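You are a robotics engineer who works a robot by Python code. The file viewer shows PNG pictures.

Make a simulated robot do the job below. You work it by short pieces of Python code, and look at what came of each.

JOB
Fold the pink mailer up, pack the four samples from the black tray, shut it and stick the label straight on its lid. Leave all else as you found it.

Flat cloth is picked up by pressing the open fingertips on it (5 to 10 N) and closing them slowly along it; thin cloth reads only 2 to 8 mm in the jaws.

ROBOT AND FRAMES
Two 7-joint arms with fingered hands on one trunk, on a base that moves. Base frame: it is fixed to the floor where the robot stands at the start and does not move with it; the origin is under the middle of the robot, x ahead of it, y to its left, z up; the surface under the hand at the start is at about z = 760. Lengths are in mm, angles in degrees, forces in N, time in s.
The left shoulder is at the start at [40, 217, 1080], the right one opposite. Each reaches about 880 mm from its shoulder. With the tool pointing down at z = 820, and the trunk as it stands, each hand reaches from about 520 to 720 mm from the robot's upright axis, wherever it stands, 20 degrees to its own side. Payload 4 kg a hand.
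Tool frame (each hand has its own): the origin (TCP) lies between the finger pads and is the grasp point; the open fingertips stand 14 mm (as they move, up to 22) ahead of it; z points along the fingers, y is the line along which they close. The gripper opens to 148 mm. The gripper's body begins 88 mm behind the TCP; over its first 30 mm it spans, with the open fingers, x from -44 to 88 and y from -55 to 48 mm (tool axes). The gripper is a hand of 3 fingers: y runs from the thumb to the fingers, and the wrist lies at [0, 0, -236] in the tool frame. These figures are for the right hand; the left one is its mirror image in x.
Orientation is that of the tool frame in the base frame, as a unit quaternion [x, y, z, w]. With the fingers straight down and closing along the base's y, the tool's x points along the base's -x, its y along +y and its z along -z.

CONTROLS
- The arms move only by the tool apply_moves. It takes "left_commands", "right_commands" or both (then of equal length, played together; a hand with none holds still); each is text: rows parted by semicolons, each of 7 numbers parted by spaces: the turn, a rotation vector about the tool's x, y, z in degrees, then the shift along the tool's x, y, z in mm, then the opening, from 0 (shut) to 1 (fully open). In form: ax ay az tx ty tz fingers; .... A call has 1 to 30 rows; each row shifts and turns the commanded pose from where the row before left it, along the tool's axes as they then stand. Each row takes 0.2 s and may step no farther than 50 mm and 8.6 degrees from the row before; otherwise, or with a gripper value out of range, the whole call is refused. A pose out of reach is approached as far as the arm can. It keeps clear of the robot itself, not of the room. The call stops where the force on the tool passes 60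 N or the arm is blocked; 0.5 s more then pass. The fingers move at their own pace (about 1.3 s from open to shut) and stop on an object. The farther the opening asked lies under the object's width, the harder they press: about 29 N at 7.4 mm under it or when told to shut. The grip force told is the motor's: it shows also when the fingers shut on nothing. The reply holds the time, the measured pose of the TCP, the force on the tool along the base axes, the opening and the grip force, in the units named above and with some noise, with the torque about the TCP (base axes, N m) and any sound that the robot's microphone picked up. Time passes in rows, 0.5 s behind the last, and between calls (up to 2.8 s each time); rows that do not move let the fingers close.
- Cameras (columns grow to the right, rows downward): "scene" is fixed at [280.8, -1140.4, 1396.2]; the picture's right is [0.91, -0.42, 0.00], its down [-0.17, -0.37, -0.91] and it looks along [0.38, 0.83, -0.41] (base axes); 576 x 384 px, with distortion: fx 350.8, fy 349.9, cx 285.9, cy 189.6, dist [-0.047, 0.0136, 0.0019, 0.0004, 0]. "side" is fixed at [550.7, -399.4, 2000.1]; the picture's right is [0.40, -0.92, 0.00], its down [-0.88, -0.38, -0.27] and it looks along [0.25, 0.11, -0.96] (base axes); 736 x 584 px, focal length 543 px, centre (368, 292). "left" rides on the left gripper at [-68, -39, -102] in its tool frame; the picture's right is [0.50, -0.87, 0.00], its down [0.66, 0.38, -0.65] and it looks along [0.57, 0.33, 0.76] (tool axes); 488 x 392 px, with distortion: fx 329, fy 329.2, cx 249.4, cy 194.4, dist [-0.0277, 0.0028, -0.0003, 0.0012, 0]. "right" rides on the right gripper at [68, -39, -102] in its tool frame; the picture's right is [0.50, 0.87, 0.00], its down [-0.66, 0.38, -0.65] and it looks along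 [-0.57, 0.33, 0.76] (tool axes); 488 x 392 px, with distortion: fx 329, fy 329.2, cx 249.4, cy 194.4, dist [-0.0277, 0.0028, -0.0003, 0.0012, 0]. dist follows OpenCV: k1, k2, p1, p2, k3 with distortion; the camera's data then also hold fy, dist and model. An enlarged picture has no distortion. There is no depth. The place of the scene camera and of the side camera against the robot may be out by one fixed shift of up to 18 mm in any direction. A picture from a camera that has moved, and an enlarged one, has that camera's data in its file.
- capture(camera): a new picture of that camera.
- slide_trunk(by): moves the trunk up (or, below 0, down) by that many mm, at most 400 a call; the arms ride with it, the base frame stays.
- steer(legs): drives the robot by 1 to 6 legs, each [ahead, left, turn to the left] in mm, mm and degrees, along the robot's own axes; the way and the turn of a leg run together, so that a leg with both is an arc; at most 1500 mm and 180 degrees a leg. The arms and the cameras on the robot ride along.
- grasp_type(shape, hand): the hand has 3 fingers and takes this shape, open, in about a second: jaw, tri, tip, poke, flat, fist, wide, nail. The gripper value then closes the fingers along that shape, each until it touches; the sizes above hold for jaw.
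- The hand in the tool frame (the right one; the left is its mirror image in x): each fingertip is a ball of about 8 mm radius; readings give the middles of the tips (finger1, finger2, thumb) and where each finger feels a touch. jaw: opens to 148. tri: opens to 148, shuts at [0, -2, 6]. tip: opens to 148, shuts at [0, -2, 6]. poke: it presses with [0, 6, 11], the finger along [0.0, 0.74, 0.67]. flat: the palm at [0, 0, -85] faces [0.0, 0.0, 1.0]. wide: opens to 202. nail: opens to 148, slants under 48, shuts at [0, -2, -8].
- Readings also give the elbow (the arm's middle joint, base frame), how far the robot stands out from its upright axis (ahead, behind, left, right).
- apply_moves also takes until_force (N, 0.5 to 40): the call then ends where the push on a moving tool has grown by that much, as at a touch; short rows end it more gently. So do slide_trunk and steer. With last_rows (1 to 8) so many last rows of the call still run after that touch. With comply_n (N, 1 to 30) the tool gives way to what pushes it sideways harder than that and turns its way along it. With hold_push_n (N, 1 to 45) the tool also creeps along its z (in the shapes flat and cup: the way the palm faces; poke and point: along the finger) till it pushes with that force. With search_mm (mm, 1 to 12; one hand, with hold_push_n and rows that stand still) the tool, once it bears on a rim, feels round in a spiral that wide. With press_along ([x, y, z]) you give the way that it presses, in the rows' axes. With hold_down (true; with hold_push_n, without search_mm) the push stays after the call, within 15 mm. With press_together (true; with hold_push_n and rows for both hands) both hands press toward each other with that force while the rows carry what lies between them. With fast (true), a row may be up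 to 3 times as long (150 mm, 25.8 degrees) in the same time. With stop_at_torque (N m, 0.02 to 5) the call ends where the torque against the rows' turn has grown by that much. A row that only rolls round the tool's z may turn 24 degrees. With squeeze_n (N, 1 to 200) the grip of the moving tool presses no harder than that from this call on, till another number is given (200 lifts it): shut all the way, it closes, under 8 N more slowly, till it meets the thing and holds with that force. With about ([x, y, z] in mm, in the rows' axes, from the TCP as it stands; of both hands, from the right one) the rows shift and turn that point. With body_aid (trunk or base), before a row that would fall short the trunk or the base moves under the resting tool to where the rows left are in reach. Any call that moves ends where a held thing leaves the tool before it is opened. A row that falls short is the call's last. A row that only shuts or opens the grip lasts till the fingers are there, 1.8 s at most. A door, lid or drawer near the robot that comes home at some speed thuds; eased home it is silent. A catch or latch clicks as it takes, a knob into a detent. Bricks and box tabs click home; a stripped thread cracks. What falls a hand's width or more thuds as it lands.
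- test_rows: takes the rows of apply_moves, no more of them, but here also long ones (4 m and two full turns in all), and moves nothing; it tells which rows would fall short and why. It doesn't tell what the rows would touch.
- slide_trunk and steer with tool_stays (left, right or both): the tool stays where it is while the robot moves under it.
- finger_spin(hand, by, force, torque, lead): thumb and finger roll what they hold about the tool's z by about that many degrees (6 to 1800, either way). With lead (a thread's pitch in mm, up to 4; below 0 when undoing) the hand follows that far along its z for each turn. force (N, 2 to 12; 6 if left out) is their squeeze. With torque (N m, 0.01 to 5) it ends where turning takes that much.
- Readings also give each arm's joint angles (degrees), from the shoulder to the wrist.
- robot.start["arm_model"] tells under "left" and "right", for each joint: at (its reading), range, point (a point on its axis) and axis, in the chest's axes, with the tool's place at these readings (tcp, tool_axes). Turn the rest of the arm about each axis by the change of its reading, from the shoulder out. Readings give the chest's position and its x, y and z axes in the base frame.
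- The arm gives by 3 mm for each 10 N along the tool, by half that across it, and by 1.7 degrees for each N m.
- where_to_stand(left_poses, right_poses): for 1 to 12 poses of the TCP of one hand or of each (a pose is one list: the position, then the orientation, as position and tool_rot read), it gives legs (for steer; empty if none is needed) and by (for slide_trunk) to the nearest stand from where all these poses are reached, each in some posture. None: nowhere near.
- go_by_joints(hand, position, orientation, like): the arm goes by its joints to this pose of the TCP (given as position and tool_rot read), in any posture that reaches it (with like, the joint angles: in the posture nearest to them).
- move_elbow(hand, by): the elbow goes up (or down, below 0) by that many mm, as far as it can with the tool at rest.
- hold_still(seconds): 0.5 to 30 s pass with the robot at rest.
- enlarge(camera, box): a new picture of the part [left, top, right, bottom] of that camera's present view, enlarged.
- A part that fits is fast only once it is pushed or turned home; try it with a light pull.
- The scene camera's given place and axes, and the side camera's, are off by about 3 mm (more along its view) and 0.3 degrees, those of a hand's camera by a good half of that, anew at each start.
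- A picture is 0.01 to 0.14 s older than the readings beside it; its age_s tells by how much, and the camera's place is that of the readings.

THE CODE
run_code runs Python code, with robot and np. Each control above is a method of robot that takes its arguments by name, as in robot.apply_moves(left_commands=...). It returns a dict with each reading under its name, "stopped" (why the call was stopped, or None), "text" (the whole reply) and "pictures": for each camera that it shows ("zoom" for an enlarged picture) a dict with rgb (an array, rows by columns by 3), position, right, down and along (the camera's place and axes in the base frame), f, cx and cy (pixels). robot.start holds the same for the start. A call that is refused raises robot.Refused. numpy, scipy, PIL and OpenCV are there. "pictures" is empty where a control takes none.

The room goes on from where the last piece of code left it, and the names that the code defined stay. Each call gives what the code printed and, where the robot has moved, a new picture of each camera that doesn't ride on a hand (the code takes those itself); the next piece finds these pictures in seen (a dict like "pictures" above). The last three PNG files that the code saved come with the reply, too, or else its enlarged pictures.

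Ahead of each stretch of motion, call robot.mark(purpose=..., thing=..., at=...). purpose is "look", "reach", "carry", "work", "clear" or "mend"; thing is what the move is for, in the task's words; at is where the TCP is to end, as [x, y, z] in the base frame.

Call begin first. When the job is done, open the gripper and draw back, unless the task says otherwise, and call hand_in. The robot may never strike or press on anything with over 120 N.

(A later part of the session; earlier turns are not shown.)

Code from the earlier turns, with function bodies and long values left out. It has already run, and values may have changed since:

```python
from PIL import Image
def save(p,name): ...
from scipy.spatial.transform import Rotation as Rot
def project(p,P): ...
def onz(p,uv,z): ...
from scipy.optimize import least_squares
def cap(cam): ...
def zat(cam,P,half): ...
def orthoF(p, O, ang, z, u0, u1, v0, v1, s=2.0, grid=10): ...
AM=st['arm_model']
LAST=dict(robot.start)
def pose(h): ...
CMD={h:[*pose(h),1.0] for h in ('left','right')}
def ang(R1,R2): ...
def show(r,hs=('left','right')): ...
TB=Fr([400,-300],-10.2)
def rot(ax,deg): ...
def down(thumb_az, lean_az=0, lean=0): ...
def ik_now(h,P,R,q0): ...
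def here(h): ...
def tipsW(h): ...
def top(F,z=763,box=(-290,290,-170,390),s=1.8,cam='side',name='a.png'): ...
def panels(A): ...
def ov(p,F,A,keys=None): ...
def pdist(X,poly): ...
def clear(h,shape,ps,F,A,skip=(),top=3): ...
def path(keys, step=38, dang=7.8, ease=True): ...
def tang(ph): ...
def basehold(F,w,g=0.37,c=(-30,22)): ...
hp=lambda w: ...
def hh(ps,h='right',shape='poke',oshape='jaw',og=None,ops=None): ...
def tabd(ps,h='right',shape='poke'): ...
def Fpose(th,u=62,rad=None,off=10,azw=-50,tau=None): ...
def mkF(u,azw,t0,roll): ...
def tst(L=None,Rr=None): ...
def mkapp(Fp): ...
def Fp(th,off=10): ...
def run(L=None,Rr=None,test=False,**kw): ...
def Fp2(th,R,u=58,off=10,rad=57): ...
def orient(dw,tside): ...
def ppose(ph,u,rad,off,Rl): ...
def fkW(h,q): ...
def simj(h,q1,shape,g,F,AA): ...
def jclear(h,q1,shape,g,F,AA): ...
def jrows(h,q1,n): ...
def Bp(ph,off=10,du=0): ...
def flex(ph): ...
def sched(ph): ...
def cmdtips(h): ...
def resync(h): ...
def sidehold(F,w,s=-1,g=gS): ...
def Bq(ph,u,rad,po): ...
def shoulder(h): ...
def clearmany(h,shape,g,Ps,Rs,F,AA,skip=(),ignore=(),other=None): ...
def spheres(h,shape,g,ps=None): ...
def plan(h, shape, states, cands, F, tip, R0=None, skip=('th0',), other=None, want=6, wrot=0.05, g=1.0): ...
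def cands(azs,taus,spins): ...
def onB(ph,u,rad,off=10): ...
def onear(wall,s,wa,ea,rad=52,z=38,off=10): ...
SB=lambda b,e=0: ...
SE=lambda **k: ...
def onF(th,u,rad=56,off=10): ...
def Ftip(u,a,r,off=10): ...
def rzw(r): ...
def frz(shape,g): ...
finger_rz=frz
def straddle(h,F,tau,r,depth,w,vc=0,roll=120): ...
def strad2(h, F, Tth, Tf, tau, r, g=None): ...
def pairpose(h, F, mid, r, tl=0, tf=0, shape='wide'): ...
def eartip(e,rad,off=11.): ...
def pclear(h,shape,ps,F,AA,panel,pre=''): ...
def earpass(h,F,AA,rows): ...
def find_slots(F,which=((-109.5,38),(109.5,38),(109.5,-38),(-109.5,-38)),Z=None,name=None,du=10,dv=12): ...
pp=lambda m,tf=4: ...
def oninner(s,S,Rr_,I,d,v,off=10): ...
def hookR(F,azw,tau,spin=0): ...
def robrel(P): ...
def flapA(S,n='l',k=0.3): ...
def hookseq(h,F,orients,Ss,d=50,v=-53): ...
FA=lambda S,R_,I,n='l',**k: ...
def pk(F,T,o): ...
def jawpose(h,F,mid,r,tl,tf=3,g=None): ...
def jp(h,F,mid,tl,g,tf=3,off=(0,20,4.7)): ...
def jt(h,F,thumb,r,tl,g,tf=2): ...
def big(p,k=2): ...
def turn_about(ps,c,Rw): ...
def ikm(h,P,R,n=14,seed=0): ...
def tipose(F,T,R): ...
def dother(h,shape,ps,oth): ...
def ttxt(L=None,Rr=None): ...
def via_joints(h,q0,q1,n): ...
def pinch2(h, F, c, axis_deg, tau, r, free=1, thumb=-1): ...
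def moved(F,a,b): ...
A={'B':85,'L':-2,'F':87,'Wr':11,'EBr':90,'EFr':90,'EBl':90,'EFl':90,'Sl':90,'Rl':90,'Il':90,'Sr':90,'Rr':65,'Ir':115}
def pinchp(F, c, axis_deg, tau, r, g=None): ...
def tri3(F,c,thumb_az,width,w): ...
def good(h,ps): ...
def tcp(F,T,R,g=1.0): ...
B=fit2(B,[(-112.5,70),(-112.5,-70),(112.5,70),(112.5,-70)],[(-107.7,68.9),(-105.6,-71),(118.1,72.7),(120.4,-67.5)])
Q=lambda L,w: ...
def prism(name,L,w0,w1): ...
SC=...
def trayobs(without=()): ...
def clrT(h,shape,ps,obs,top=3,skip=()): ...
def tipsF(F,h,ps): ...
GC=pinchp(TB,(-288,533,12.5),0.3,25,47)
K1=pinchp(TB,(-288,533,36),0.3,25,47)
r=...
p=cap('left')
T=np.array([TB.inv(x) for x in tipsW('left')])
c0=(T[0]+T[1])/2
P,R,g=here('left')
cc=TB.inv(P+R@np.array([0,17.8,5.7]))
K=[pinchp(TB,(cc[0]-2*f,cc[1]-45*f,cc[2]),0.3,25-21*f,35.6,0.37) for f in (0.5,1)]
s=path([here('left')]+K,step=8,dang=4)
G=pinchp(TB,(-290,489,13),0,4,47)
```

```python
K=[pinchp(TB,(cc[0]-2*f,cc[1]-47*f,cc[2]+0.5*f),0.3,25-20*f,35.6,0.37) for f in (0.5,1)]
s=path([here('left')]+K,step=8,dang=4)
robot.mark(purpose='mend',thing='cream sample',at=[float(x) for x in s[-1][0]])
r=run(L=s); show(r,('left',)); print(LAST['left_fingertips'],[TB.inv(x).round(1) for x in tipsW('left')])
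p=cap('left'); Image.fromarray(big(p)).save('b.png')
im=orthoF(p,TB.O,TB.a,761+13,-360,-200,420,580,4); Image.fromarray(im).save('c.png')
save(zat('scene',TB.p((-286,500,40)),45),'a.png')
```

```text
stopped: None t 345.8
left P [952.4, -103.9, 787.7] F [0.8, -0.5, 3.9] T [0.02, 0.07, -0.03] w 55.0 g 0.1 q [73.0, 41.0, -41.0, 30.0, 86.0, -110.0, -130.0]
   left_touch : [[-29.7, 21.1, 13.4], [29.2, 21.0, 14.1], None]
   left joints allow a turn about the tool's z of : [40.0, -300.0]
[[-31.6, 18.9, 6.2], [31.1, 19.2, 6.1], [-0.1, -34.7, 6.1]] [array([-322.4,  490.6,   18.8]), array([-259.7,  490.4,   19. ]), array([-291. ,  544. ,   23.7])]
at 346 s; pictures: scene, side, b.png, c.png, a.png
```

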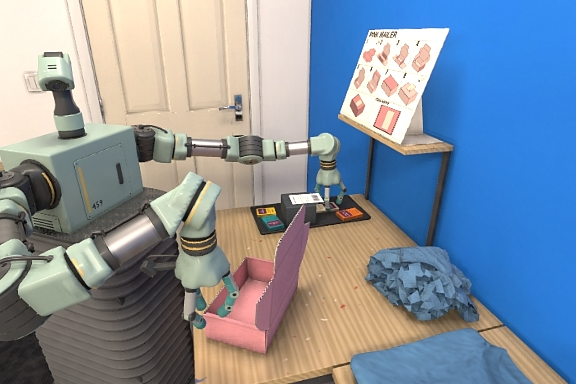

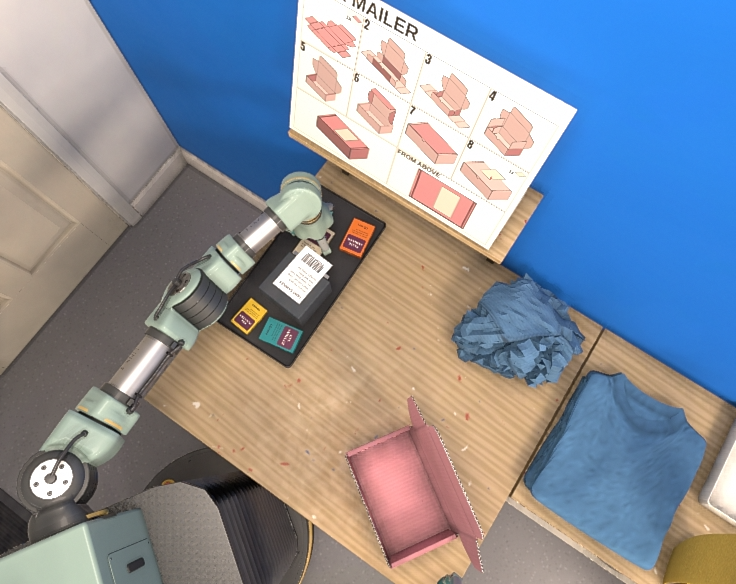

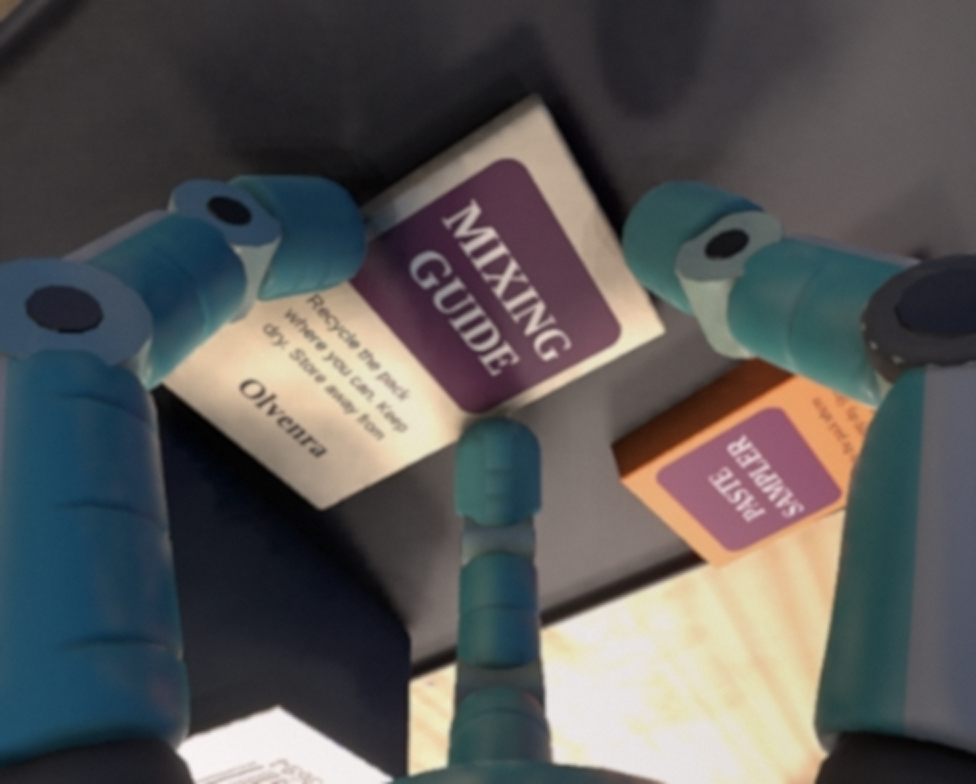

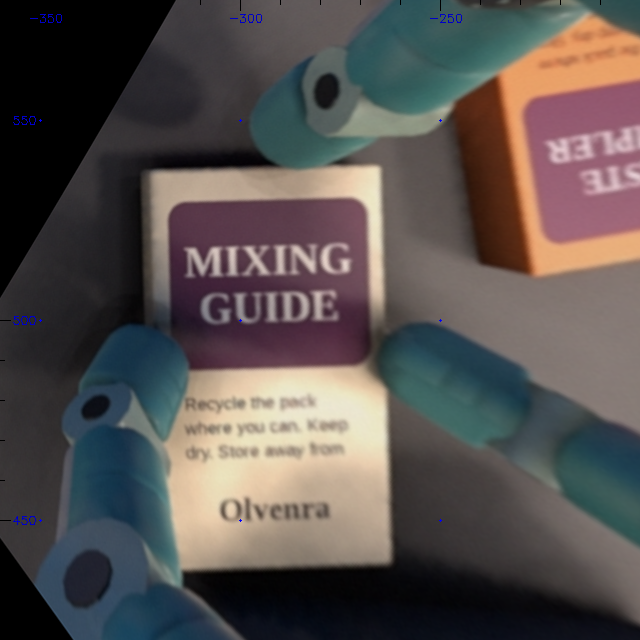

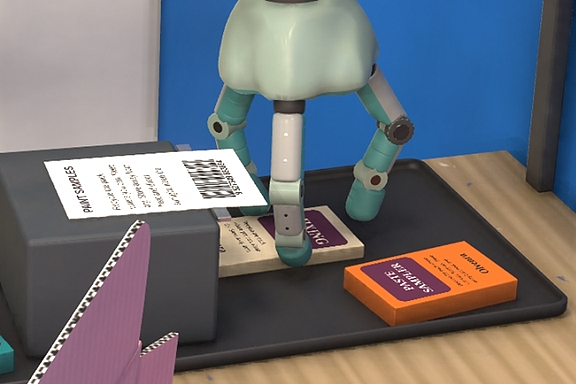

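```python
SC['cream']=([(-318.8,438),(-262,439),(-264.5,538.5),(-321.5,537.5)],12.5)
P,R,g=here('left')
s=[(P+[0,0,2],R,0.54),(P+[0,0,1],R,0.54),(P+[0,0,-3],R,0.54),(P+[0,0,-6],R,0.54),(P+[0,0,-9],R,0.54)]
r=run(L=s,until_force=3); show(r,('left',)); print([TB.inv(x).round(1) for x in tipsW('left')])
T=[TB.inv(x) for x in tipsW('left')]
if max(T[0][2],T[1][2])<16:
    P,R,g=here('left')
    r=run(L=[(P,R,0.39)]*7,squeeze_n=5,hold_push_n=3); show(r,('left',)); print(LAST['left_fingertips'],[TB.inv(x).round(1) for x in tipsW('left')])
p=cap('left'); Image.fromarray(big(p)).save('b.png')
save(zat('scene',TB.p((-286,500,40)),45),'a.png')
```

```text
stopped: stopped in row 5 (left hand): the force on the tool changed by as much as was asked; the commanded pose now lies on the row's line, as far along as the tool got t 347.4
left P [954.8, -104.2, 781.0] F [-0.7, 0.6, 1.3] T [0.01, 0.06, 0.0] w 79.8 g 0.0 q [74.0, 40.0, -42.0, 27.0, 85.0, -109.0, -132.0]
   left_touch : [[-40.0, 29.3, 14.7], [40.4, 28.3, 15.3], None]
   left joints allow a turn about the tool's z of : [40.0, -300.0]
   stopped in row 5 (left hand) : the force on the tool changed by as much as was asked; the commanded pose now lies on the row's line, as far along as the tool got
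[array([-333. ,  487.5,   12.2]), array([-249.9,  487.7,   11.7]), array([-290.7,  559.5,   18.6])]
stopped: None t 353.9
left P [954.4, -104.1, 781.0] F [-0.3, 1.2, 2.1] T [0.1, 0.02, -0.01] w 61.4 g 5.3 q [74.0, 40.0, -42.0, 27.0, 84.0, -108.0, -132.0]
   left_mean force : [0.07, 0.63, 3.0]
   left_touch : [[-29.7, 17.8, 9.0], [29.0, 18.4, 7.0], None]
   right_mean force : [0.0, 0.05, -0.08]
   left joints allow a turn about the tool's z of : [40.0, -300.0]
[[-34.3, 16.7, 4.6], [35.8, 16.3, 5.9], [0.4, -35.5, 5.0]] [array([-325.3,  494.7,   14. ]), array([-255.2,  495.2,   12.7]), array([-290.6,  546.7,   18.1])]
at 354 s; pictures: scene, side, b.png, a.png
```

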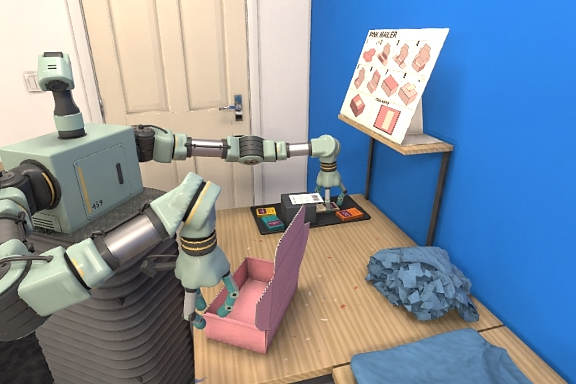

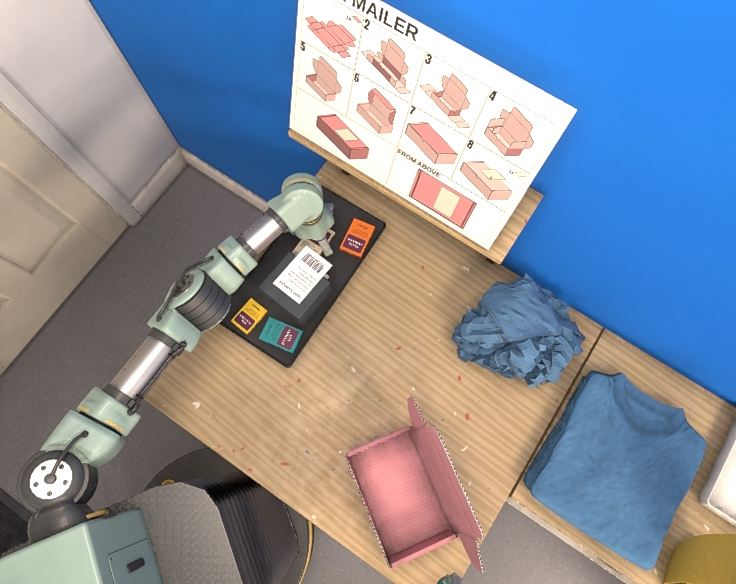

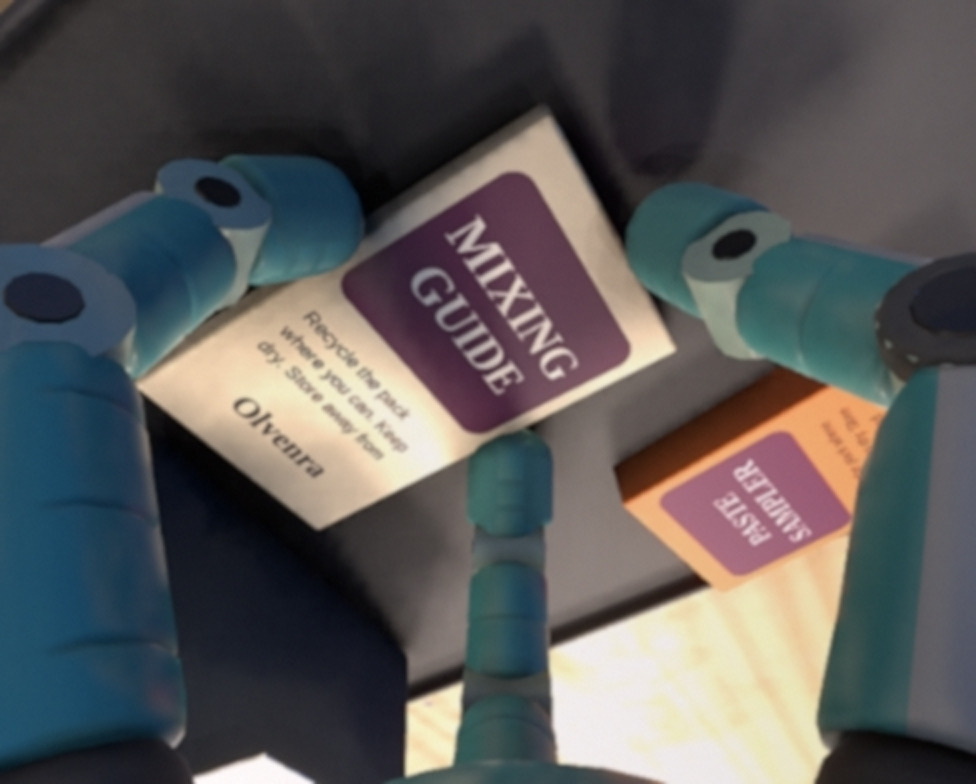

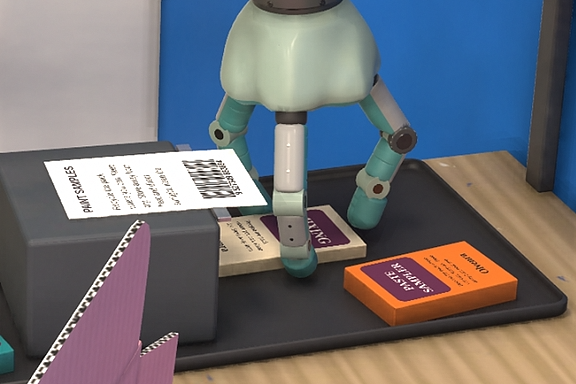

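```python
P,R,g=here('left')
robot.mark(purpose='carry',thing='cream sample',at=[float(x) for x in B.p((30,0,20))])
r=run(L=[(P+[0,0,z],R,0.39) for z in (3,8,15,22)]); show(r,('left',)); print(LAST['left_fingertips'],[TB.inv(x).round(1) for x in tipsW('left')])
p=cap('left'); Image.fromarray(big(p)).save('b.png')
save(zat('scene',TB.p((-286,500,40)),45),'a.png')
```

```text
stopped: None t 356.0
left P [952.5, -102.9, 802.2] F [-0.2, 0.2, -0.5] T [-0.01, 0.03, 0.02] w 61.3 g 5.4 q [74.0, 42.0, -40.0, 32.0, 87.0, -114.0, -128.0]
   left_touch : [[-29.3, 16.3, 5.6], [28.9, 17.2, 6.0], None]
   left joints allow a turn about the tool's z of : [40.0, -300.0]
[[-34.3, 16.7, 4.6], [35.8, 16.3, 5.9], [0.4, -35.5, 5.0]] [array([-326.1,  492.6,   35.1]), array([-256. ,  493.2,   33.9]), array([-291.5,  544.7,   39.4])]
at 356 s; pictures: scene, side, b.png, a.png
```

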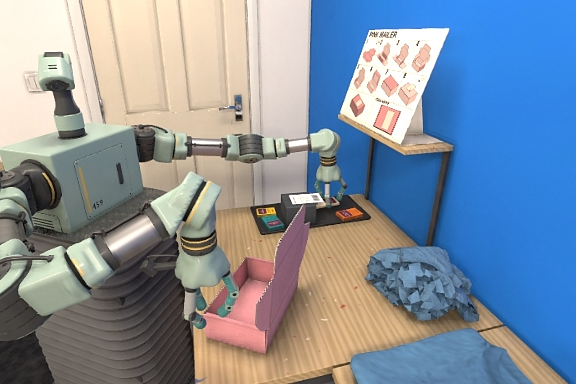

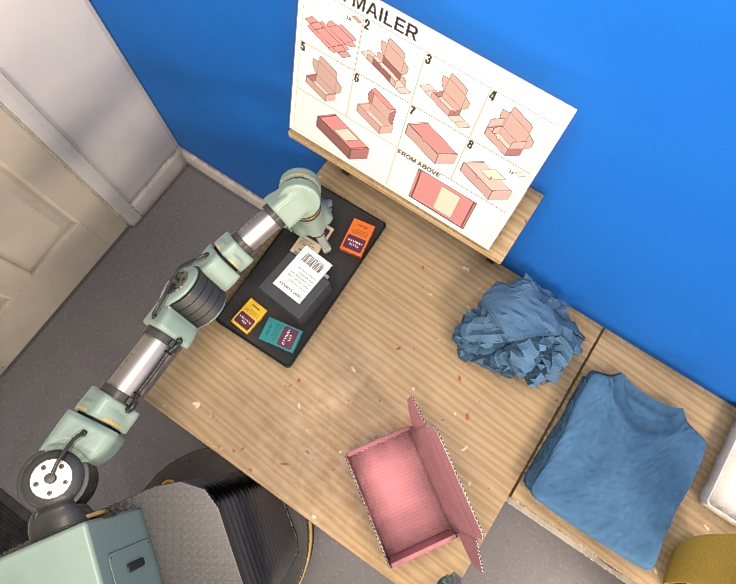

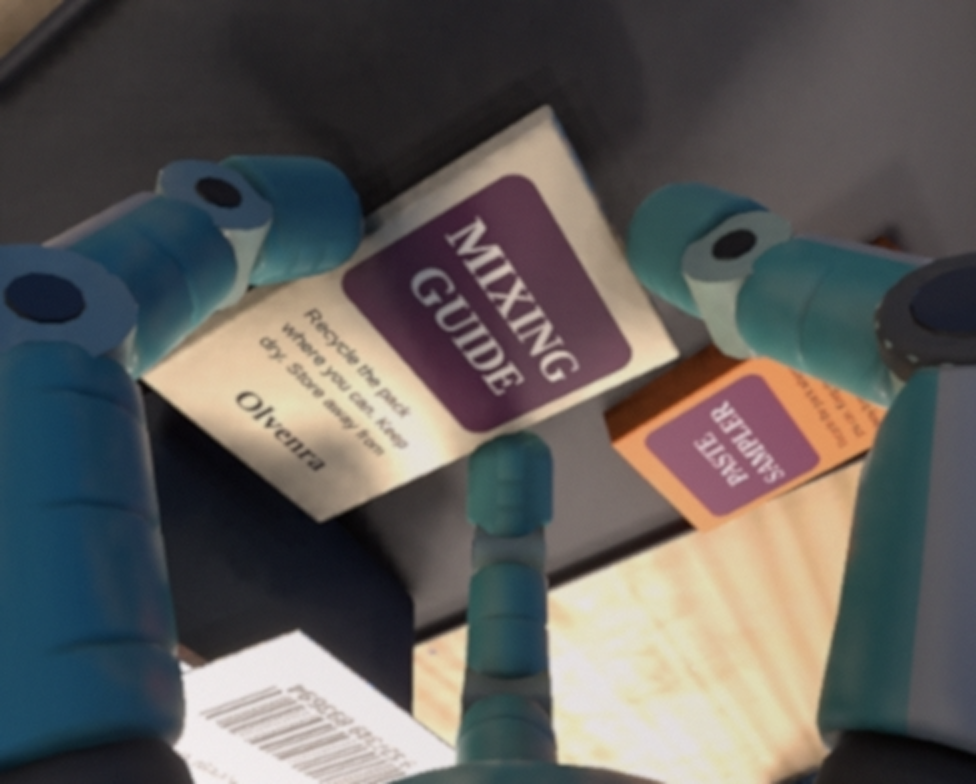

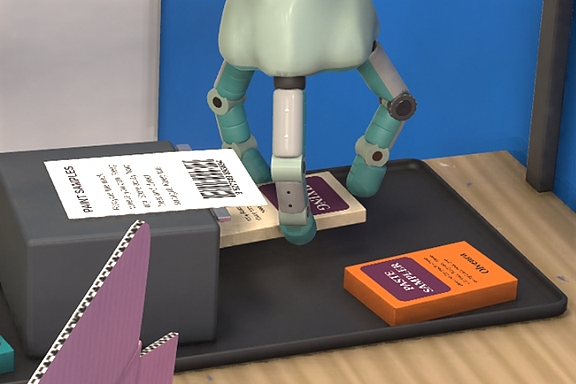

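```python
def pnp(p,uvs,size,R0,c0):
    # top face pose: corners near-left, near-right, far-right, far-left
    a,b=size[0]/2,size[1]/2; X=np.array([(-a,-b,0),(a,-b,0),(a,b,0),(-a,b,0)])
    def f(x): return (project(p,X@(Rot.from_rotvec(x[3:]).as_matrix()@R0).T+x[:3])-np.array(uvs)).ravel()
    s=least_squares(f,np.r_[c0,0,0,0]); return s.x[:3],Rot.from_rotvec(s.x[3:]).as_matrix()@R0,np.abs(s.fun).max()
def toolof(p,h):
    # the tool pose that goes with a hand picture
    sx=-1 if h=='left' else 1
    Ct=np.array([[0.50,0.87*sx,0],[-0.66*sx,0.38,-0.65],[-0.57*sx,0.33,0.76]]); U,_,Vt=np.linalg.svd(Ct); Ct=U@Vt
    Cw=np.array([p['right'],p['down'],p['along']]); R=Cw.T@Ct; return np.array(p['position'])-R@np.array([68*sx,-39,-102]),R
c,Rs,e=pnp(p,np.array([(147,377),(321,520),(680,356),(547,107)])/2-0.25,(56.7,98.5),TB.M,TB.p((-291,488,33)))
print(TB.inv(c),np.degrees(Rot.from_matrix(TB.M.T@Rs).as_rotvec()).round(1),e)
Pt,Rt=toolof(p,'left'); print(Pt-pose('left')[0],ang(Rt,pose('left')[1]))
Pt,Rt=pose('left')
HC=(Rt.T@(c-Pt),Rt.T@Rs); print(HC[0].round(1))
def held(F,c,Rloc,H,g):
    R=F.M@Rloc@H[1].T; return (F.p(c)-R@H[0],R,g)
def item(ps,H,size):
    a,b,t=size[0]/2,size[1]/2,size[2]; X=np.array([(x,y,z) for x in np.linspace(-a,a,3) for y in np.linspace(-b,b,5) for z in (0,-t)])
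    return ps[0]+(X@H[1].T+H[0])@ps[1].T
def clrI(ps,H,size):
    X=item(ps,H,size); o=[]
    for k,poly in trayobs(GONE).items(): o.append((round(float(pdist((X-TB.O)@TB.M,poly).min()),1),k))
    for k,poly in panels(A).items(): o.append((round(float(pdist((X-B.O)@B.M,poly).min()-1.5),1),k))
    return min(o)
GONE=['cream']
SZ=dict(cream=(56.7,98.5,9),orange=(53.5,84,16),teal=(54,83,16),yellow=(49,68,10))
for uc in (20,35,45):
    ps=held(B,(uc,0,11.5),rot('w',90),HC,0.54); print(uc,clear('left','jaw',ps,B,A,top=4),tipsF(B,'left',ps),good('left',ps))
```

```text
[-293.57701772  488.31289484   34.1767353 ] [ 3.4 -2.6  2.4] 2.0559789753683617
[-1.34971397 -1.33529069  0.56834511] 0.09422172812243107
[-1.8 21.1  5.2]
20 [(-2.2, 'f20.0', 'base'), (0.8, 'f20.0', 'table'), (1.2, 'f10.0', 'base'), (1.6, 'th0.0', 'base')] {'th0.0': [-48.9, 4.7, 12.6], 'f10.0': [21.2, -39.8, 12.2], 'f20.0': [24.7, 43.1, 8.8], 'wrist': [6.4, 12.4, 252.9], 'cam': [-43.6, -64.8, 127.4]} [[81, 0, -85, 64, 119, -114, 8]]
35 [(-2.2, 'f20.0', 'base'), (0.8, 'f20.0', 'table'), (1.2, 'f10.0', 'base'), (1.6, 'th0.0', 'base')] {'th0.0': [-33.9, 4.7, 12.6], 'f10.0': [36.2, -39.8, 12.2], 'f20.0': [39.7, 43.1, 8.8], 'wrist': [21.4, 12.4, 252.9], 'cam': [-28.6, -64.8, 127.4]} [[81, -2, -85, 61, 118, -114, 8]]
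45 [(-2.2, 'f20.0', 'base'), (0.8, 'f20.0', 'table'), (1.2, 'f10.0', 'base'), (1.6, 'th0.0', 'base')] {'th0.0': [-23.9, 4.7, 12.6], 'f10.0': [46.2, -39.8, 12.2], 'f20.0': [49.7, 43.1, 8.8], 'wrist': [31.4, 12.4, 252.9], 'cam': [-18.6, -64.8, 127.4]} [[81, -4, -85, 59, 118, -114, 7]]
at 356 s; pictures: none, as the robot has not moved
```

```python
Pt,Rt=pose('left'); Rs=TB.M@rot('w',2)@rot('u',3)@rot('v',-1); HC=(np.array([-0.5,21,5.2]),Rt.T@Rs)
g=0.39
keys=[here('left'),
 held(TB,(-235,486,46),rot('v',-7)@rot('w',2)@rot('u',5),HC,g),
 held(TB,(-135,478,62),rot('v',-17)@rot('w',4)@rot('u',7),HC,g),
 held(TB,(-60,380,100),rot('v',-12)@rot('w',22)@rot('u',5),HC,g),
 held(B,(-170,-15,125),rot('w',78),HC,g),
 held(B,(-20,-3,122),rot('w',90),HC,g),
 held(B,(44,0,85),rot('w',90),HC,g),
 held(B,(47,0,36),rot('w',90),HC,g)]
s=path(keys,step=32,dang=6)
q=np.array(LAST['left_joint angles'],float); OR=spheres('right','jaw',0.22)
for i,ps in enumerate(s):
    q,e=ik_now('left',ps[0],ps[1],q)
    print(i,TB.inv(ps[0]).round(),np.round(q),round(e,1),clrT('left','jaw',ps,trayobs(GONE),1),clear('left','jaw',ps,B,A,top=1),clrI(ps,HC,SZ['cream']),dother('left','jaw',ps,OR))
print(ttxt(L=s))
```

```text
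0 [-261.  508.   49.] [  73.   41.  -39.   36.   89. -115. -123.] 0.0 [(14.4, 'f22.0', 'label')] [(30.9, 'f10.0', 'table')] (13.2, 'disp_s2') 639.6
1 [-231.  506.   55.] [  72.   41.  -38.   40.   91. -115. -119.] 0.0 [(6.3, 'f11.5', 'label')] [(34.8, 'f10.0', 'table')] (12.9, 'disp_s2') 621.4
2 [-200.  505.   59.] [  72.   39.  -37.   41.   92. -114. -117.] 0.0 [(5.7, 'f12.0', 'label')] [(37.7, 'f10.0', 'table')] (14.0, 'disp_s2') 604.1
3 [-170.  504.   63.] [  72.   37.  -37.   42.   92. -112. -115.] 0.0 [(6.9, 'f12.0', 'label')] [(40.4, 'f10.0', 'table')] (15.0, 'disp_s2') 586.7
4 [-140.  499.   69.] [  71.   36.  -36.   45.   93. -111. -111.] 0.0 [(7.1, 'f12.0', 'label')] [(44.4, 'f10.0', 'table')] (29.3, 'disp_s1') 564.0
5 [-117.  481.   79.] [  71.   36.  -38.   51.   95. -116.  -98.] 0.0 [(26.3, 'f12.0', 'disp_s1')] [(55.0, 'f10.0', 'table')] (53.3, 'disp_s1') 534.9
6 [-101.  457.   89.] [  71.   36.  -40.   59.   99. -121.  -84.] 0.0 [(38.6, 'f11.5', 'disp_s1')] [(65.7, 'f10.0', 'table')] (66.3, 'disp_s1') 502.0
7 [-86. 431.  97.] [  71.   36.  -42.   66.  104. -126.  -70.] 0.0 [(60.7, 'f11.5', 'disp_s1')] [(75.6, 'f10.0', 'table')] (73.9, 'disp_s1') 470.6
8 [-71. 405. 105.] [  72.   36.  -46.   71.  110. -130.  -57.] 0.0 [(82.0, 'f11.0', 'disp_s1')] [(84.1, 'f10.0', 'table')] (80.6, 'disp_s1') 439.4
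9 [-56. 379. 111.] [  73.   36.  -50.   76.  115. -133.  -45.] 0.0 [(102.9, 'f11.0', 'disp_s1')] [(90.9, 'f10.0', 'table')] (96.7, 'disp_s1') 406.7
10 [-43. 351. 116.] [  75.   36.  -55.   80.  119. -135.  -34.] 0.0 [(122.1, 'f11.0', 'disp_s1')] [(85.3, 'f22.0', 'Wl')] (81.1, 'Wl') 374.9
11 [-30. 324. 121.] [  78.   35.  -60.   84.  124. -136.  -24.] 0.0 [(136.5, 'th0.5', 'disp_s1')] [(63.1, 'f22.0', 'Wl')] (66.6, 'Wl') 344.1
12 [-18. 296. 125.] [  81.   34.  -65.   87.  128. -136.  -14.] 0.0 [(150.0, 'th0.5', 'disp_s1')] [(46.1, 'f22.0', 'Wl')] (62.9, 'Wl') 313.7
13 [ -4. 268. 129.] [  84.   32.  -70.   89.  132. -135.   -6.] 0.0 [(164.3, 'th0.5', 'disp_s1')] [(38.1, 'f22.0', 'Wl')] (60.8, 'Rl') 283.2
14 [ 12. 242. 131.] [  86.   30.  -74.   90.  135. -134.    2.] 0.0 [(181.4, 'th1.0', 'disp_s0')] [(41.7, 'f22.0', 'Wl')] (47.7, 'Rl') 251.9
15 [ 32. 219. 131.] [  88.   26.  -77.   90.  136. -132.    8.] 0.0 [(197.1, 'th0.0', 'rimR_s1')] [(46.8, 'f22.0', 'Wl')] (45.0, 'Il') 220.7
16 [ 57. 201. 131.] [  89.   23.  -78.   88.  136. -131.   12.] 0.0 [(216.7, 'th0.0', 'rimR_s1')] [(43.9, 'f20.0', 'Rl')] (45.0, 'Il') 190.0
17 [ 84. 186. 130.] [  90.   18.  -79.   85.  135. -130.   15.] 0.0 [(239.0, 'th0.0', 'rimR_s0')] [(41.6, 'f22.0', 'L')] (44.3, 'Rl') 159.5
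18 [112. 173. 130.] [  90.   14.  -79.   81.  134. -129.   17.] 0.0 [(262.9, 'th0.5', 'rimR_s0')] [(35.8, 'f22.0', 'L')] (43.6, 'Il') 129.2
19 [140. 159. 128.] [  90.    9.  -80.   76.  133. -128.   19.] 0.0 [(287.2, 'th0.5', 'rimR_s0')] [(30.4, 'f22.0', 'L')] (50.0, 'Il') 99.2
20 [166. 144. 124.] [  90.    4.  -80.   71.  132. -127.   20.] 0.0 [(311.0, 'th0.5', 'rimR_s0')] [(27.5, 'f22.0', 'L')] (54.8, 'L') 69.6
21 [190. 129. 112.] [  89.   -0.  -80.   66.  129. -126.   18.] 0.0 [(330.3, 'th1.0', 'rimR_s0')] [(24.6, 'f22.0', 'L')] (41.8, 'Ir') 44.5
22 [206. 120.  88.] [  86.   -4.  -79.   63.  125. -125.   17.] 0.0 [(339.2, 'th1.5', 'rimR_s0')] [(20.9, 'f22.0', 'L')] (14.3, 'Ir') 34.0
23 [208. 118.  57.] [  82.   -4.  -79.   62.  120. -122.   15.] 0.0 [(331.9, 'th2.0', 'rimR_s0')] [(17.2, 'f22.0', 'L')] (11.5, 'Ir') 38.5
24 [208. 118.  42.] [  81.   -4.  -79.   62.  117. -121.   14.] 0.2 [(328.1, 'th2.0', 'rimR_s0')] [(15.3, 'f22.0', 'L')] (11.2, 'Ir') 34.5
OK
at 356 s; pictures: scene, side
```

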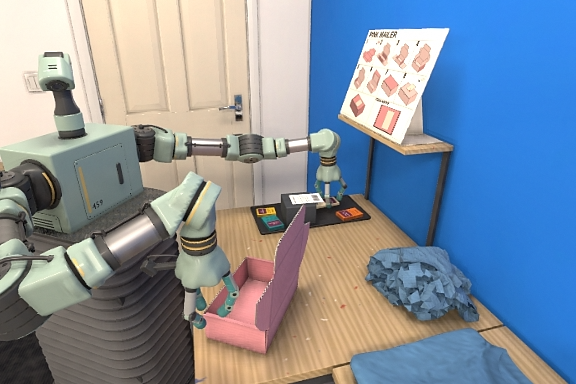

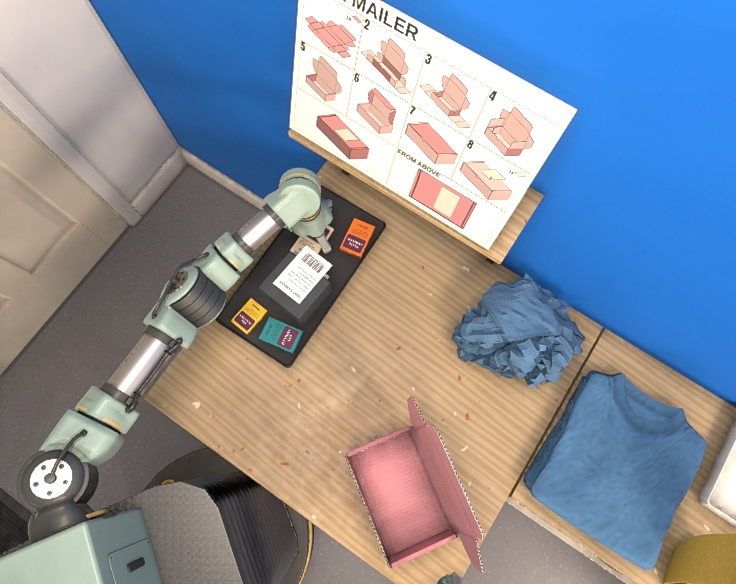

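```python
keys[1]=held(TB,(-235,492,45),rot('v',-7)@rot('w',1)@rot('u',5),HC,g)
keys[2]=held(TB,(-128,486,60),rot('v',-17)@rot('w',1)@rot('u',7),HC,g)
keys[-2]=held(B,(42,-2,85),rot('w',90),HC,g); keys[-1]=held(B,(45,-1,36),rot('w',90),HC,g)
s=path(keys,step=32,dang=6)
print([clrT('left','jaw',ps,trayobs(GONE),1)[0][0] for ps in s[:8]])
t=ttxt(L=s); print(t)
if t=='OK':
    robot.mark(purpose='carry',thing='cream sample',at=[float(x) for x in s[-1][0]-[0,0,24]])
    r=run(L=s); show(r,('left',)); print([B.inv(x).round(1) for x in tipsW('left')])
    p=cap('left'); Image.fromarray(big(p)).save('b.png')
    Image.fromarray(ov(p,B,A,['base','Ir','B','F'])).save('c.png') if False else None
    save(zat('scene',B.p((0,0,80)),80),'a.png')
```

```text
[16.9, 11.3, 12.3, 14.3, 14.0, 27.2, 36.9, 55.5]
OK
stopped: None t 362.6
left P [479.5, -526.5, 799.1] F [0.2, -0.6, 0.1] T [0.0, 0.01, -0.01] w 61.7 g 5.0 q [81.0, -3.0, -81.0, 64.0, 117.0, -119.0, 13.0]
   left_touch : [[-28.7, 16.8, 6.2], [28.6, 17.2, 6.0], None]
   left joints allow a turn about the tool's z of : [200.0, -190.0]
[array([ 42.2, -33.2,  33.2]), array([43.9, 36.9, 31.3]), array([-8.9,  3.2, 34.4])]
at 363 s; pictures: scene, side, b.png, a.png
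```

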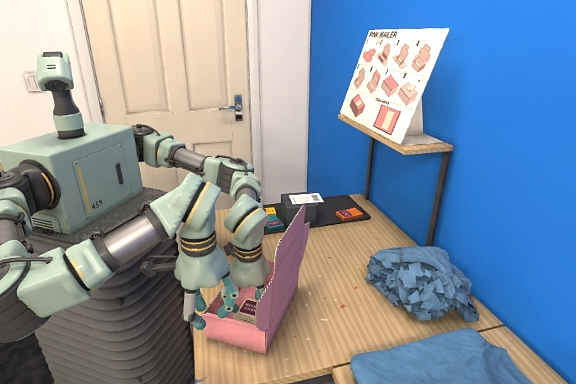

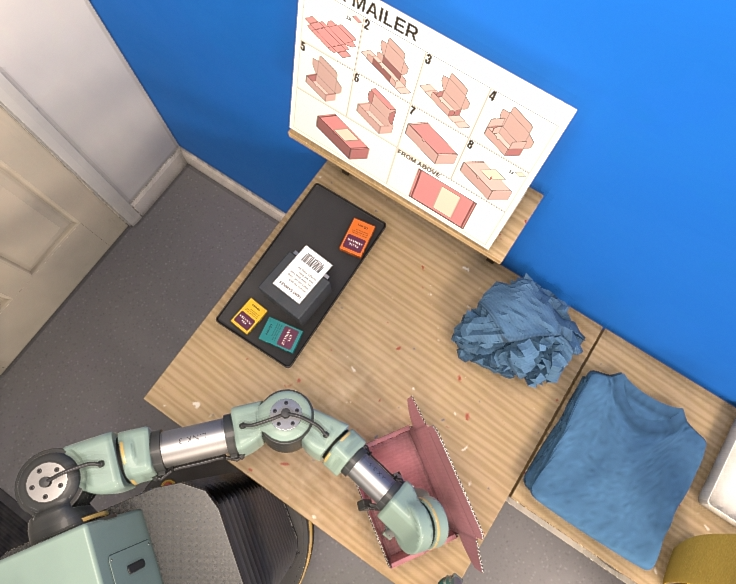

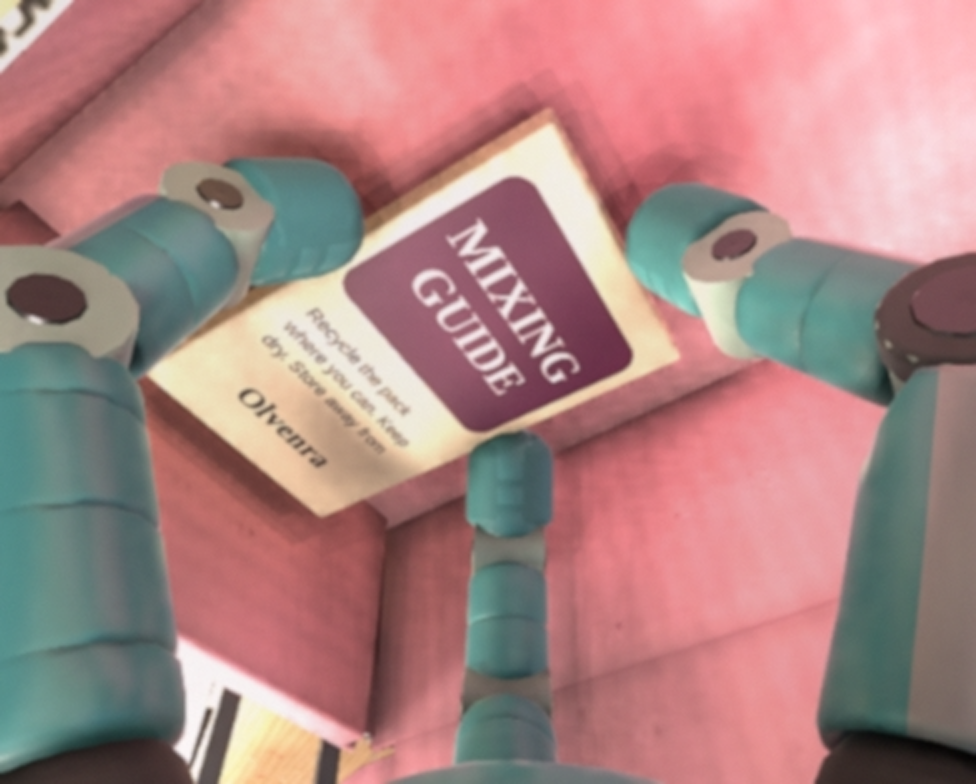

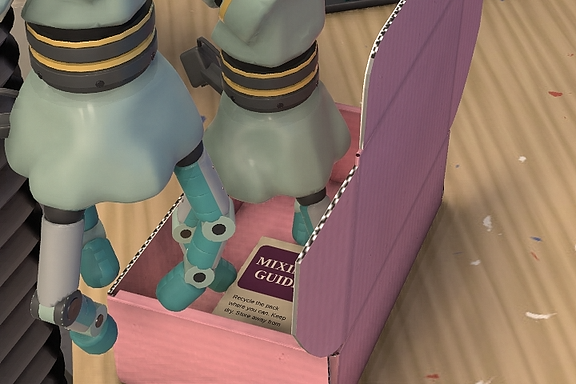

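```python
print('corner',B.inv(onz(p,np.array([386,528])/2-0.25,763)).round(1))
P,R,g=here('left')
r=run(L=[(P+[0,0,-z],R,g) for z in (8,16,21,25,28)],until_force=2); show(r,('left',)); print([B.inv(x).round(1) for x in tipsW('left')])
if r['stopped'] and B.inv(tipsW('left')[1])[2]<17:
    P,R,g=here('left')
    robot.mark(purpose='clear',thing='cream sample',at=[float(x) for x in P+[0,0,70]])
    r=run(L=[(P+[0,0,1],R,0.52),(P+[0,0,2],R,0.52),(P+[0,0,10],R,0.52),(P+[0,0,35],R,0.52),(P+[0,0,70],R,0.52)],squeeze_n=200); show(r,('left',))
p=cap('left'); Image.fromarray(big(p)).save('b.png')
```

```text
corner [109.4  65.8   2. ]
stopped: stopped in row 5 (left hand): the force on the tool changed by as much as was asked; the commanded pose now lies on the row's line, as far along as the tool got t 364.5
left P [480.1, -524.5, 777.2] F [-0.3, -0.7, 1.8] T [-0.04, 0.01, -0.02] w 61.7 g 5.4 q [79.0, -3.0, -81.0, 63.0, 114.0, -117.0, 12.0]
   left_touch : [[-28.7, 16.5, 5.8], [28.8, 16.7, 6.6], None]
   left joints allow a turn about the tool's z of : [190.0, -190.0]
   stopped in row 5 (left hand) : the force on the tool changed by as much as was asked; the commanded pose now lies on the row's line, as far along as the tool got
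[array([ 40.3, -34.1,  11.3]), array([42.1, 36. ,  9.4]), array([-10.7,   2.2,  12.5])]
stopped: None t 366.1
left P [481.1, -522.9, 848.0] F [0.1, 0.3, -0.6] T [0.0, -0.01, -0.01] w 77.2 g 0.0 q [86.0, -2.0, -81.0, 65.0, 124.0, -122.0, 16.0]
   left joints allow a turn about the tool's z of : [210.0, -190.0]
at 366 s; pictures: scene, side, b.png
```

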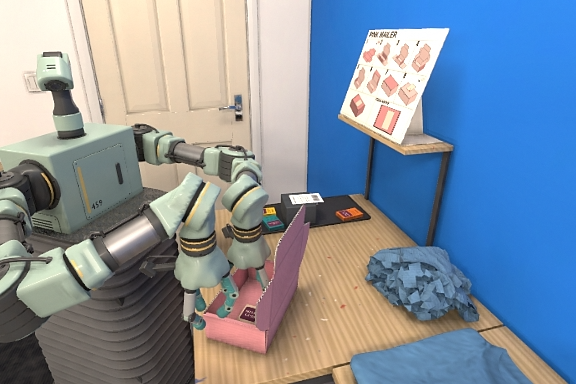

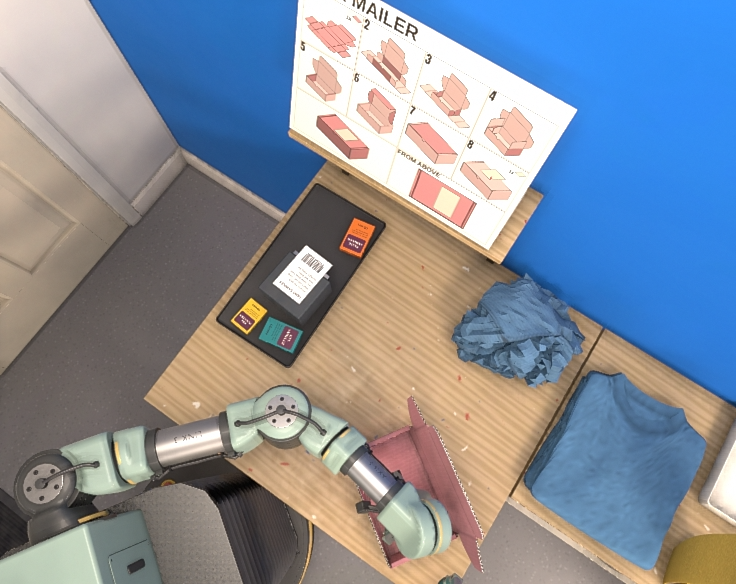

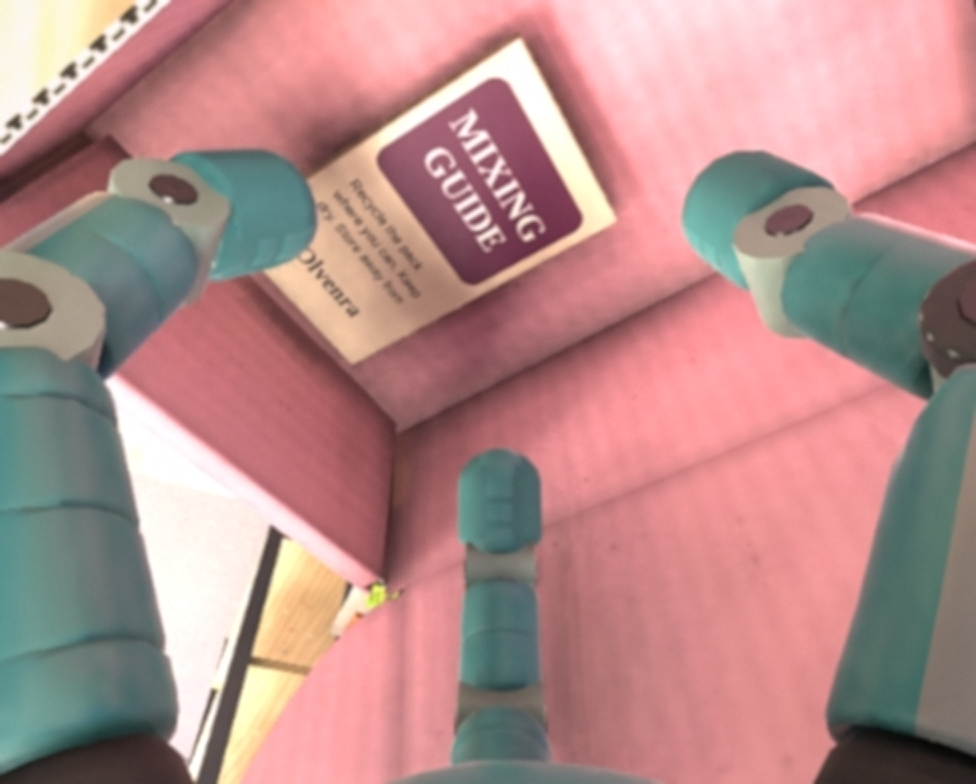

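```python
for uv in [(521,40),(616,220),(353,364)]: print(B.inv(onz(p,np.array(uv)/2-0.25,761+10.5)).round(1))
def report(h,s,shape='jaw',H=None,size=None,oth=None,every=1):
    q=np.array(LAST[h+'_joint angles'],float); o='right' if h=='left' else 'left'; OR=spheres(o,'jaw',CMD[o][2])
    for i,ps in enumerate(s):
        q,e=ik_now(h,ps[0],ps[1],q)
        if i%every==0 or i==len(s)-1: print(i,TB.inv(ps[0]).round(),np.round(q).astype(int),round(e,1),clrT(h,shape,ps,trayobs(GONE),1),clear(h,shape,ps,B,A,top=1),clrI(ps,H,size) if H else '',dother(h,shape,ps,OR))
P,R,g=here('left')
GO=pinchp(TB,(-214,555,15),8.2,25,45); PRE=pinchp(TB,(-213,549,50),8.2,25,45)
keys=[here('left'),(B.p((-5,0,118)),R,0.52),(B.p((-170,-10,128)),B.R(rot('u',4)@down(165)),0.5),pinchp(TB,(-90,400,112),25,17,45),pinchp(TB,(-185,525,85),11,25,45),PRE]
s=path(keys,step=40,dang=7.5); report('left',s); t=ttxt(L=s); print(t); print(clrT('left','jaw',GO,trayobs(GONE),5))
```

```text
[ -2.7 -28.3  10.5]
[-1.9 27.8 10.5]
[96.4 26.9 10.5]
0 [187. 131. 115.] [  90    1  -81   69  130 -125   18] 0.0 [(321.2, 'th0.5', 'rimR_s0')] [(22.6, 'f22.0', 'L')]  50.6
1 [154. 149. 122.] [  90    8  -81   76  130 -125   17] 0.0 [(292.7, 'th0.5', 'rimR_s0')] [(29.0, 'f22.0', 'L')]  86.8
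2 [121. 166. 125.] [  89   14  -80   84  130 -126   15] 0.0 [(263.5, 'th0.5', 'rimR_s0')] [(37.1, 'f22.0', 'L')]  125.2
3 [ 87. 183. 127.] [  88   20  -78   90  130 -126   13] 0.0 [(235.5, 'th0.0', 'rimR_s0')] [(40.7, 'f10.0', 'Il')]  164.4
4 [ 55. 203. 128.] [  87   26  -76   94  130 -127    8] 0.0 [(210.1, 'th0.0', 'rimR_s1')] [(42.8, 'f10.0', 'Rl')]  204.4
5 [ 27. 229. 128.] [  86   30  -74   95  130 -129    3] 0.0 [(189.2, 'th0.0', 'rimR_s1')] [(44.8, 'f21.0', 'Wl')]  238.6
6 [  3. 258. 128.] [  86   32  -74   93  129 -132   -3] 0.0 [(167.4, 'th0.5', 'disp_s0')] [(37.2, 'f22.0', 'Wl')]  264.6
7 [-18. 289. 127.] [  85   34  -73   90  128 -135   -9] 0.0 [(147.6, 'th0.5', 'disp_s1')] [(41.2, 'f22.0', 'Wl')]  290.4
8 [-38. 321. 127.] [  84   36  -70   87  125 -137  -16] 0.0 [(128.7, 'th0.0', 'disp_s1')] [(61.2, 'f22.0', 'Wl')]  316.3
9 [-58. 354. 126.] [  82   36  -68   83  121 -139  -24] 0.0 [(109.9, 'f10.0', 'disp_s1')] [(88.7, 'f22.0', 'Wl')]  342.5
10 [-77. 386. 125.] [  80   36  -64   78  116 -139  -33] 0.0 [(86.8, 'f10.0', 'disp_s1')] [(105.3, 'f10.0', 'table')]  369.3
11 [-98. 417. 124.] [  79   36  -60   73  109 -139  -43] 0.0 [(63.4, 'f10.0', 'disp_s1')] [(104.0, 'f10.0', 'table')]  396.8
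12 [-119.  449.  122.] [  76   37  -54   69  100 -135  -56] 0.0 [(40.0, 'f10.0', 'disp_s1')] [(101.1, 'f10.0', 'table')]  428.9
13 [-140.  480.  118.] [  75   37  -50   64   90 -129  -70] 0.0 [(32.6, 'f10.0', 'label')] [(96.3, 'f10.0', 'table')]  461.7
14 [-162.  510.  112.] [  74   37  -48   58   82 -120  -84] 0.0 [(25.0, 'f10.5', 'label')] [(89.2, 'f10.0', 'table')]  495.0
15 [-185.  539.  102.] [  74   38  -47   52   76 -110  -98] 0.1 [(39.9, 'f11.0', 'label')] [(78.9, 'f10.0', 'table')]  528.9
16 [-206.  559.   80.] [  74   38  -47   45   72 -100 -110] 0.1 [(37.8, 'wrist', 'shelf')] [(56.7, 'f10.0', 'table')]  562.7
17 [-216.  567.   65.] [  74   38  -47   41   71  -95 -115] 0.0 [(26.1, 'f20.0', 'orange_s1')] [(42.0, 'f10.0', 'table')]  577.7
OK
[(-0.9, 'f20.0', 'rimR_s3'), (-0.9, 'f20.0', 'rimR_top'), (2.6, 'f20.0', 'rimR_s1'), (2.8, 'f20.0', 'orange_s1'), (3.0, 'f20.0', 'orange_top')]
at 366 s; pictures: scene, side
```

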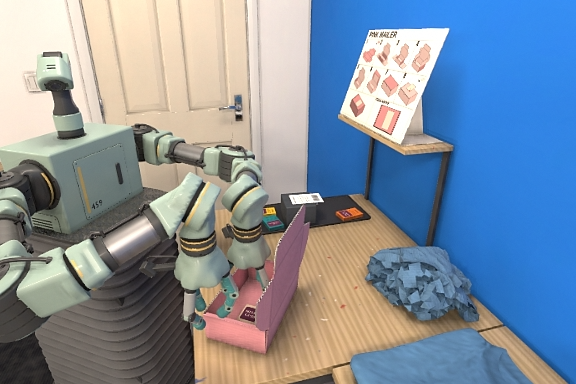

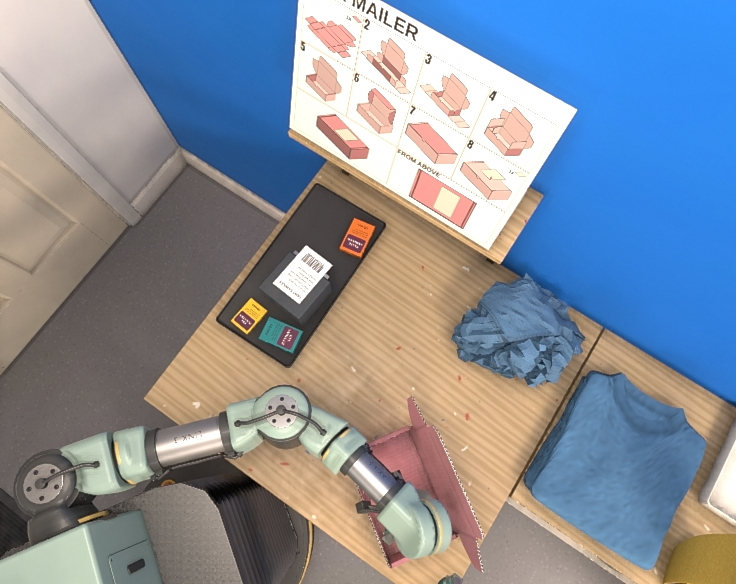

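```python
s=[(p_[0],p_[1],0.52 if i<5 else 0.495) for i,p_ in enumerate(s)]
robot.mark(purpose='reach',thing='orange sample',at=[float(x) for x in GO[0]])
r=run(L=s); show(r,('left',)); print(LAST['left_fingertips'],[TB.inv(x).round(1) for x in tipsW('left')]); print(TB.inv(CMD['left'][0])-TB.inv(pose('left')[0]))
p=cap('left'); Image.fromarray(big(p)).save('b.png')
im=orthoF(p,TB.O,TB.a,761+18,-290,-140,480,640,5); Image.fromarray(im).save('a.png')
```

```text
stopped: None t 371.0
left P [996.0, -187.7, 825.8] F [0.2, -0.2, -0.3] T [0.01, 0.01, 0.01] w 72.2 g 0.0 q [75.0, 38.0, -52.0, 41.0, 73.0, -95.0, -113.0]
   left joints allow a turn about the tool's z of : [50.0, -320.0]
[[-38.7, 22.0, 5.8], [39.6, 22.1, 5.5], [-0.7, -43.4, 5.1]] [array([-251.8,  543.7,   50.4]), array([-174.4,  555.1,   50.3]), array([-222.8,  607.6,   78.6])]
[ 0.52085901 -0.0203082   0.14675761]
at 371 s; pictures: scene, side, b.png, a.png
```

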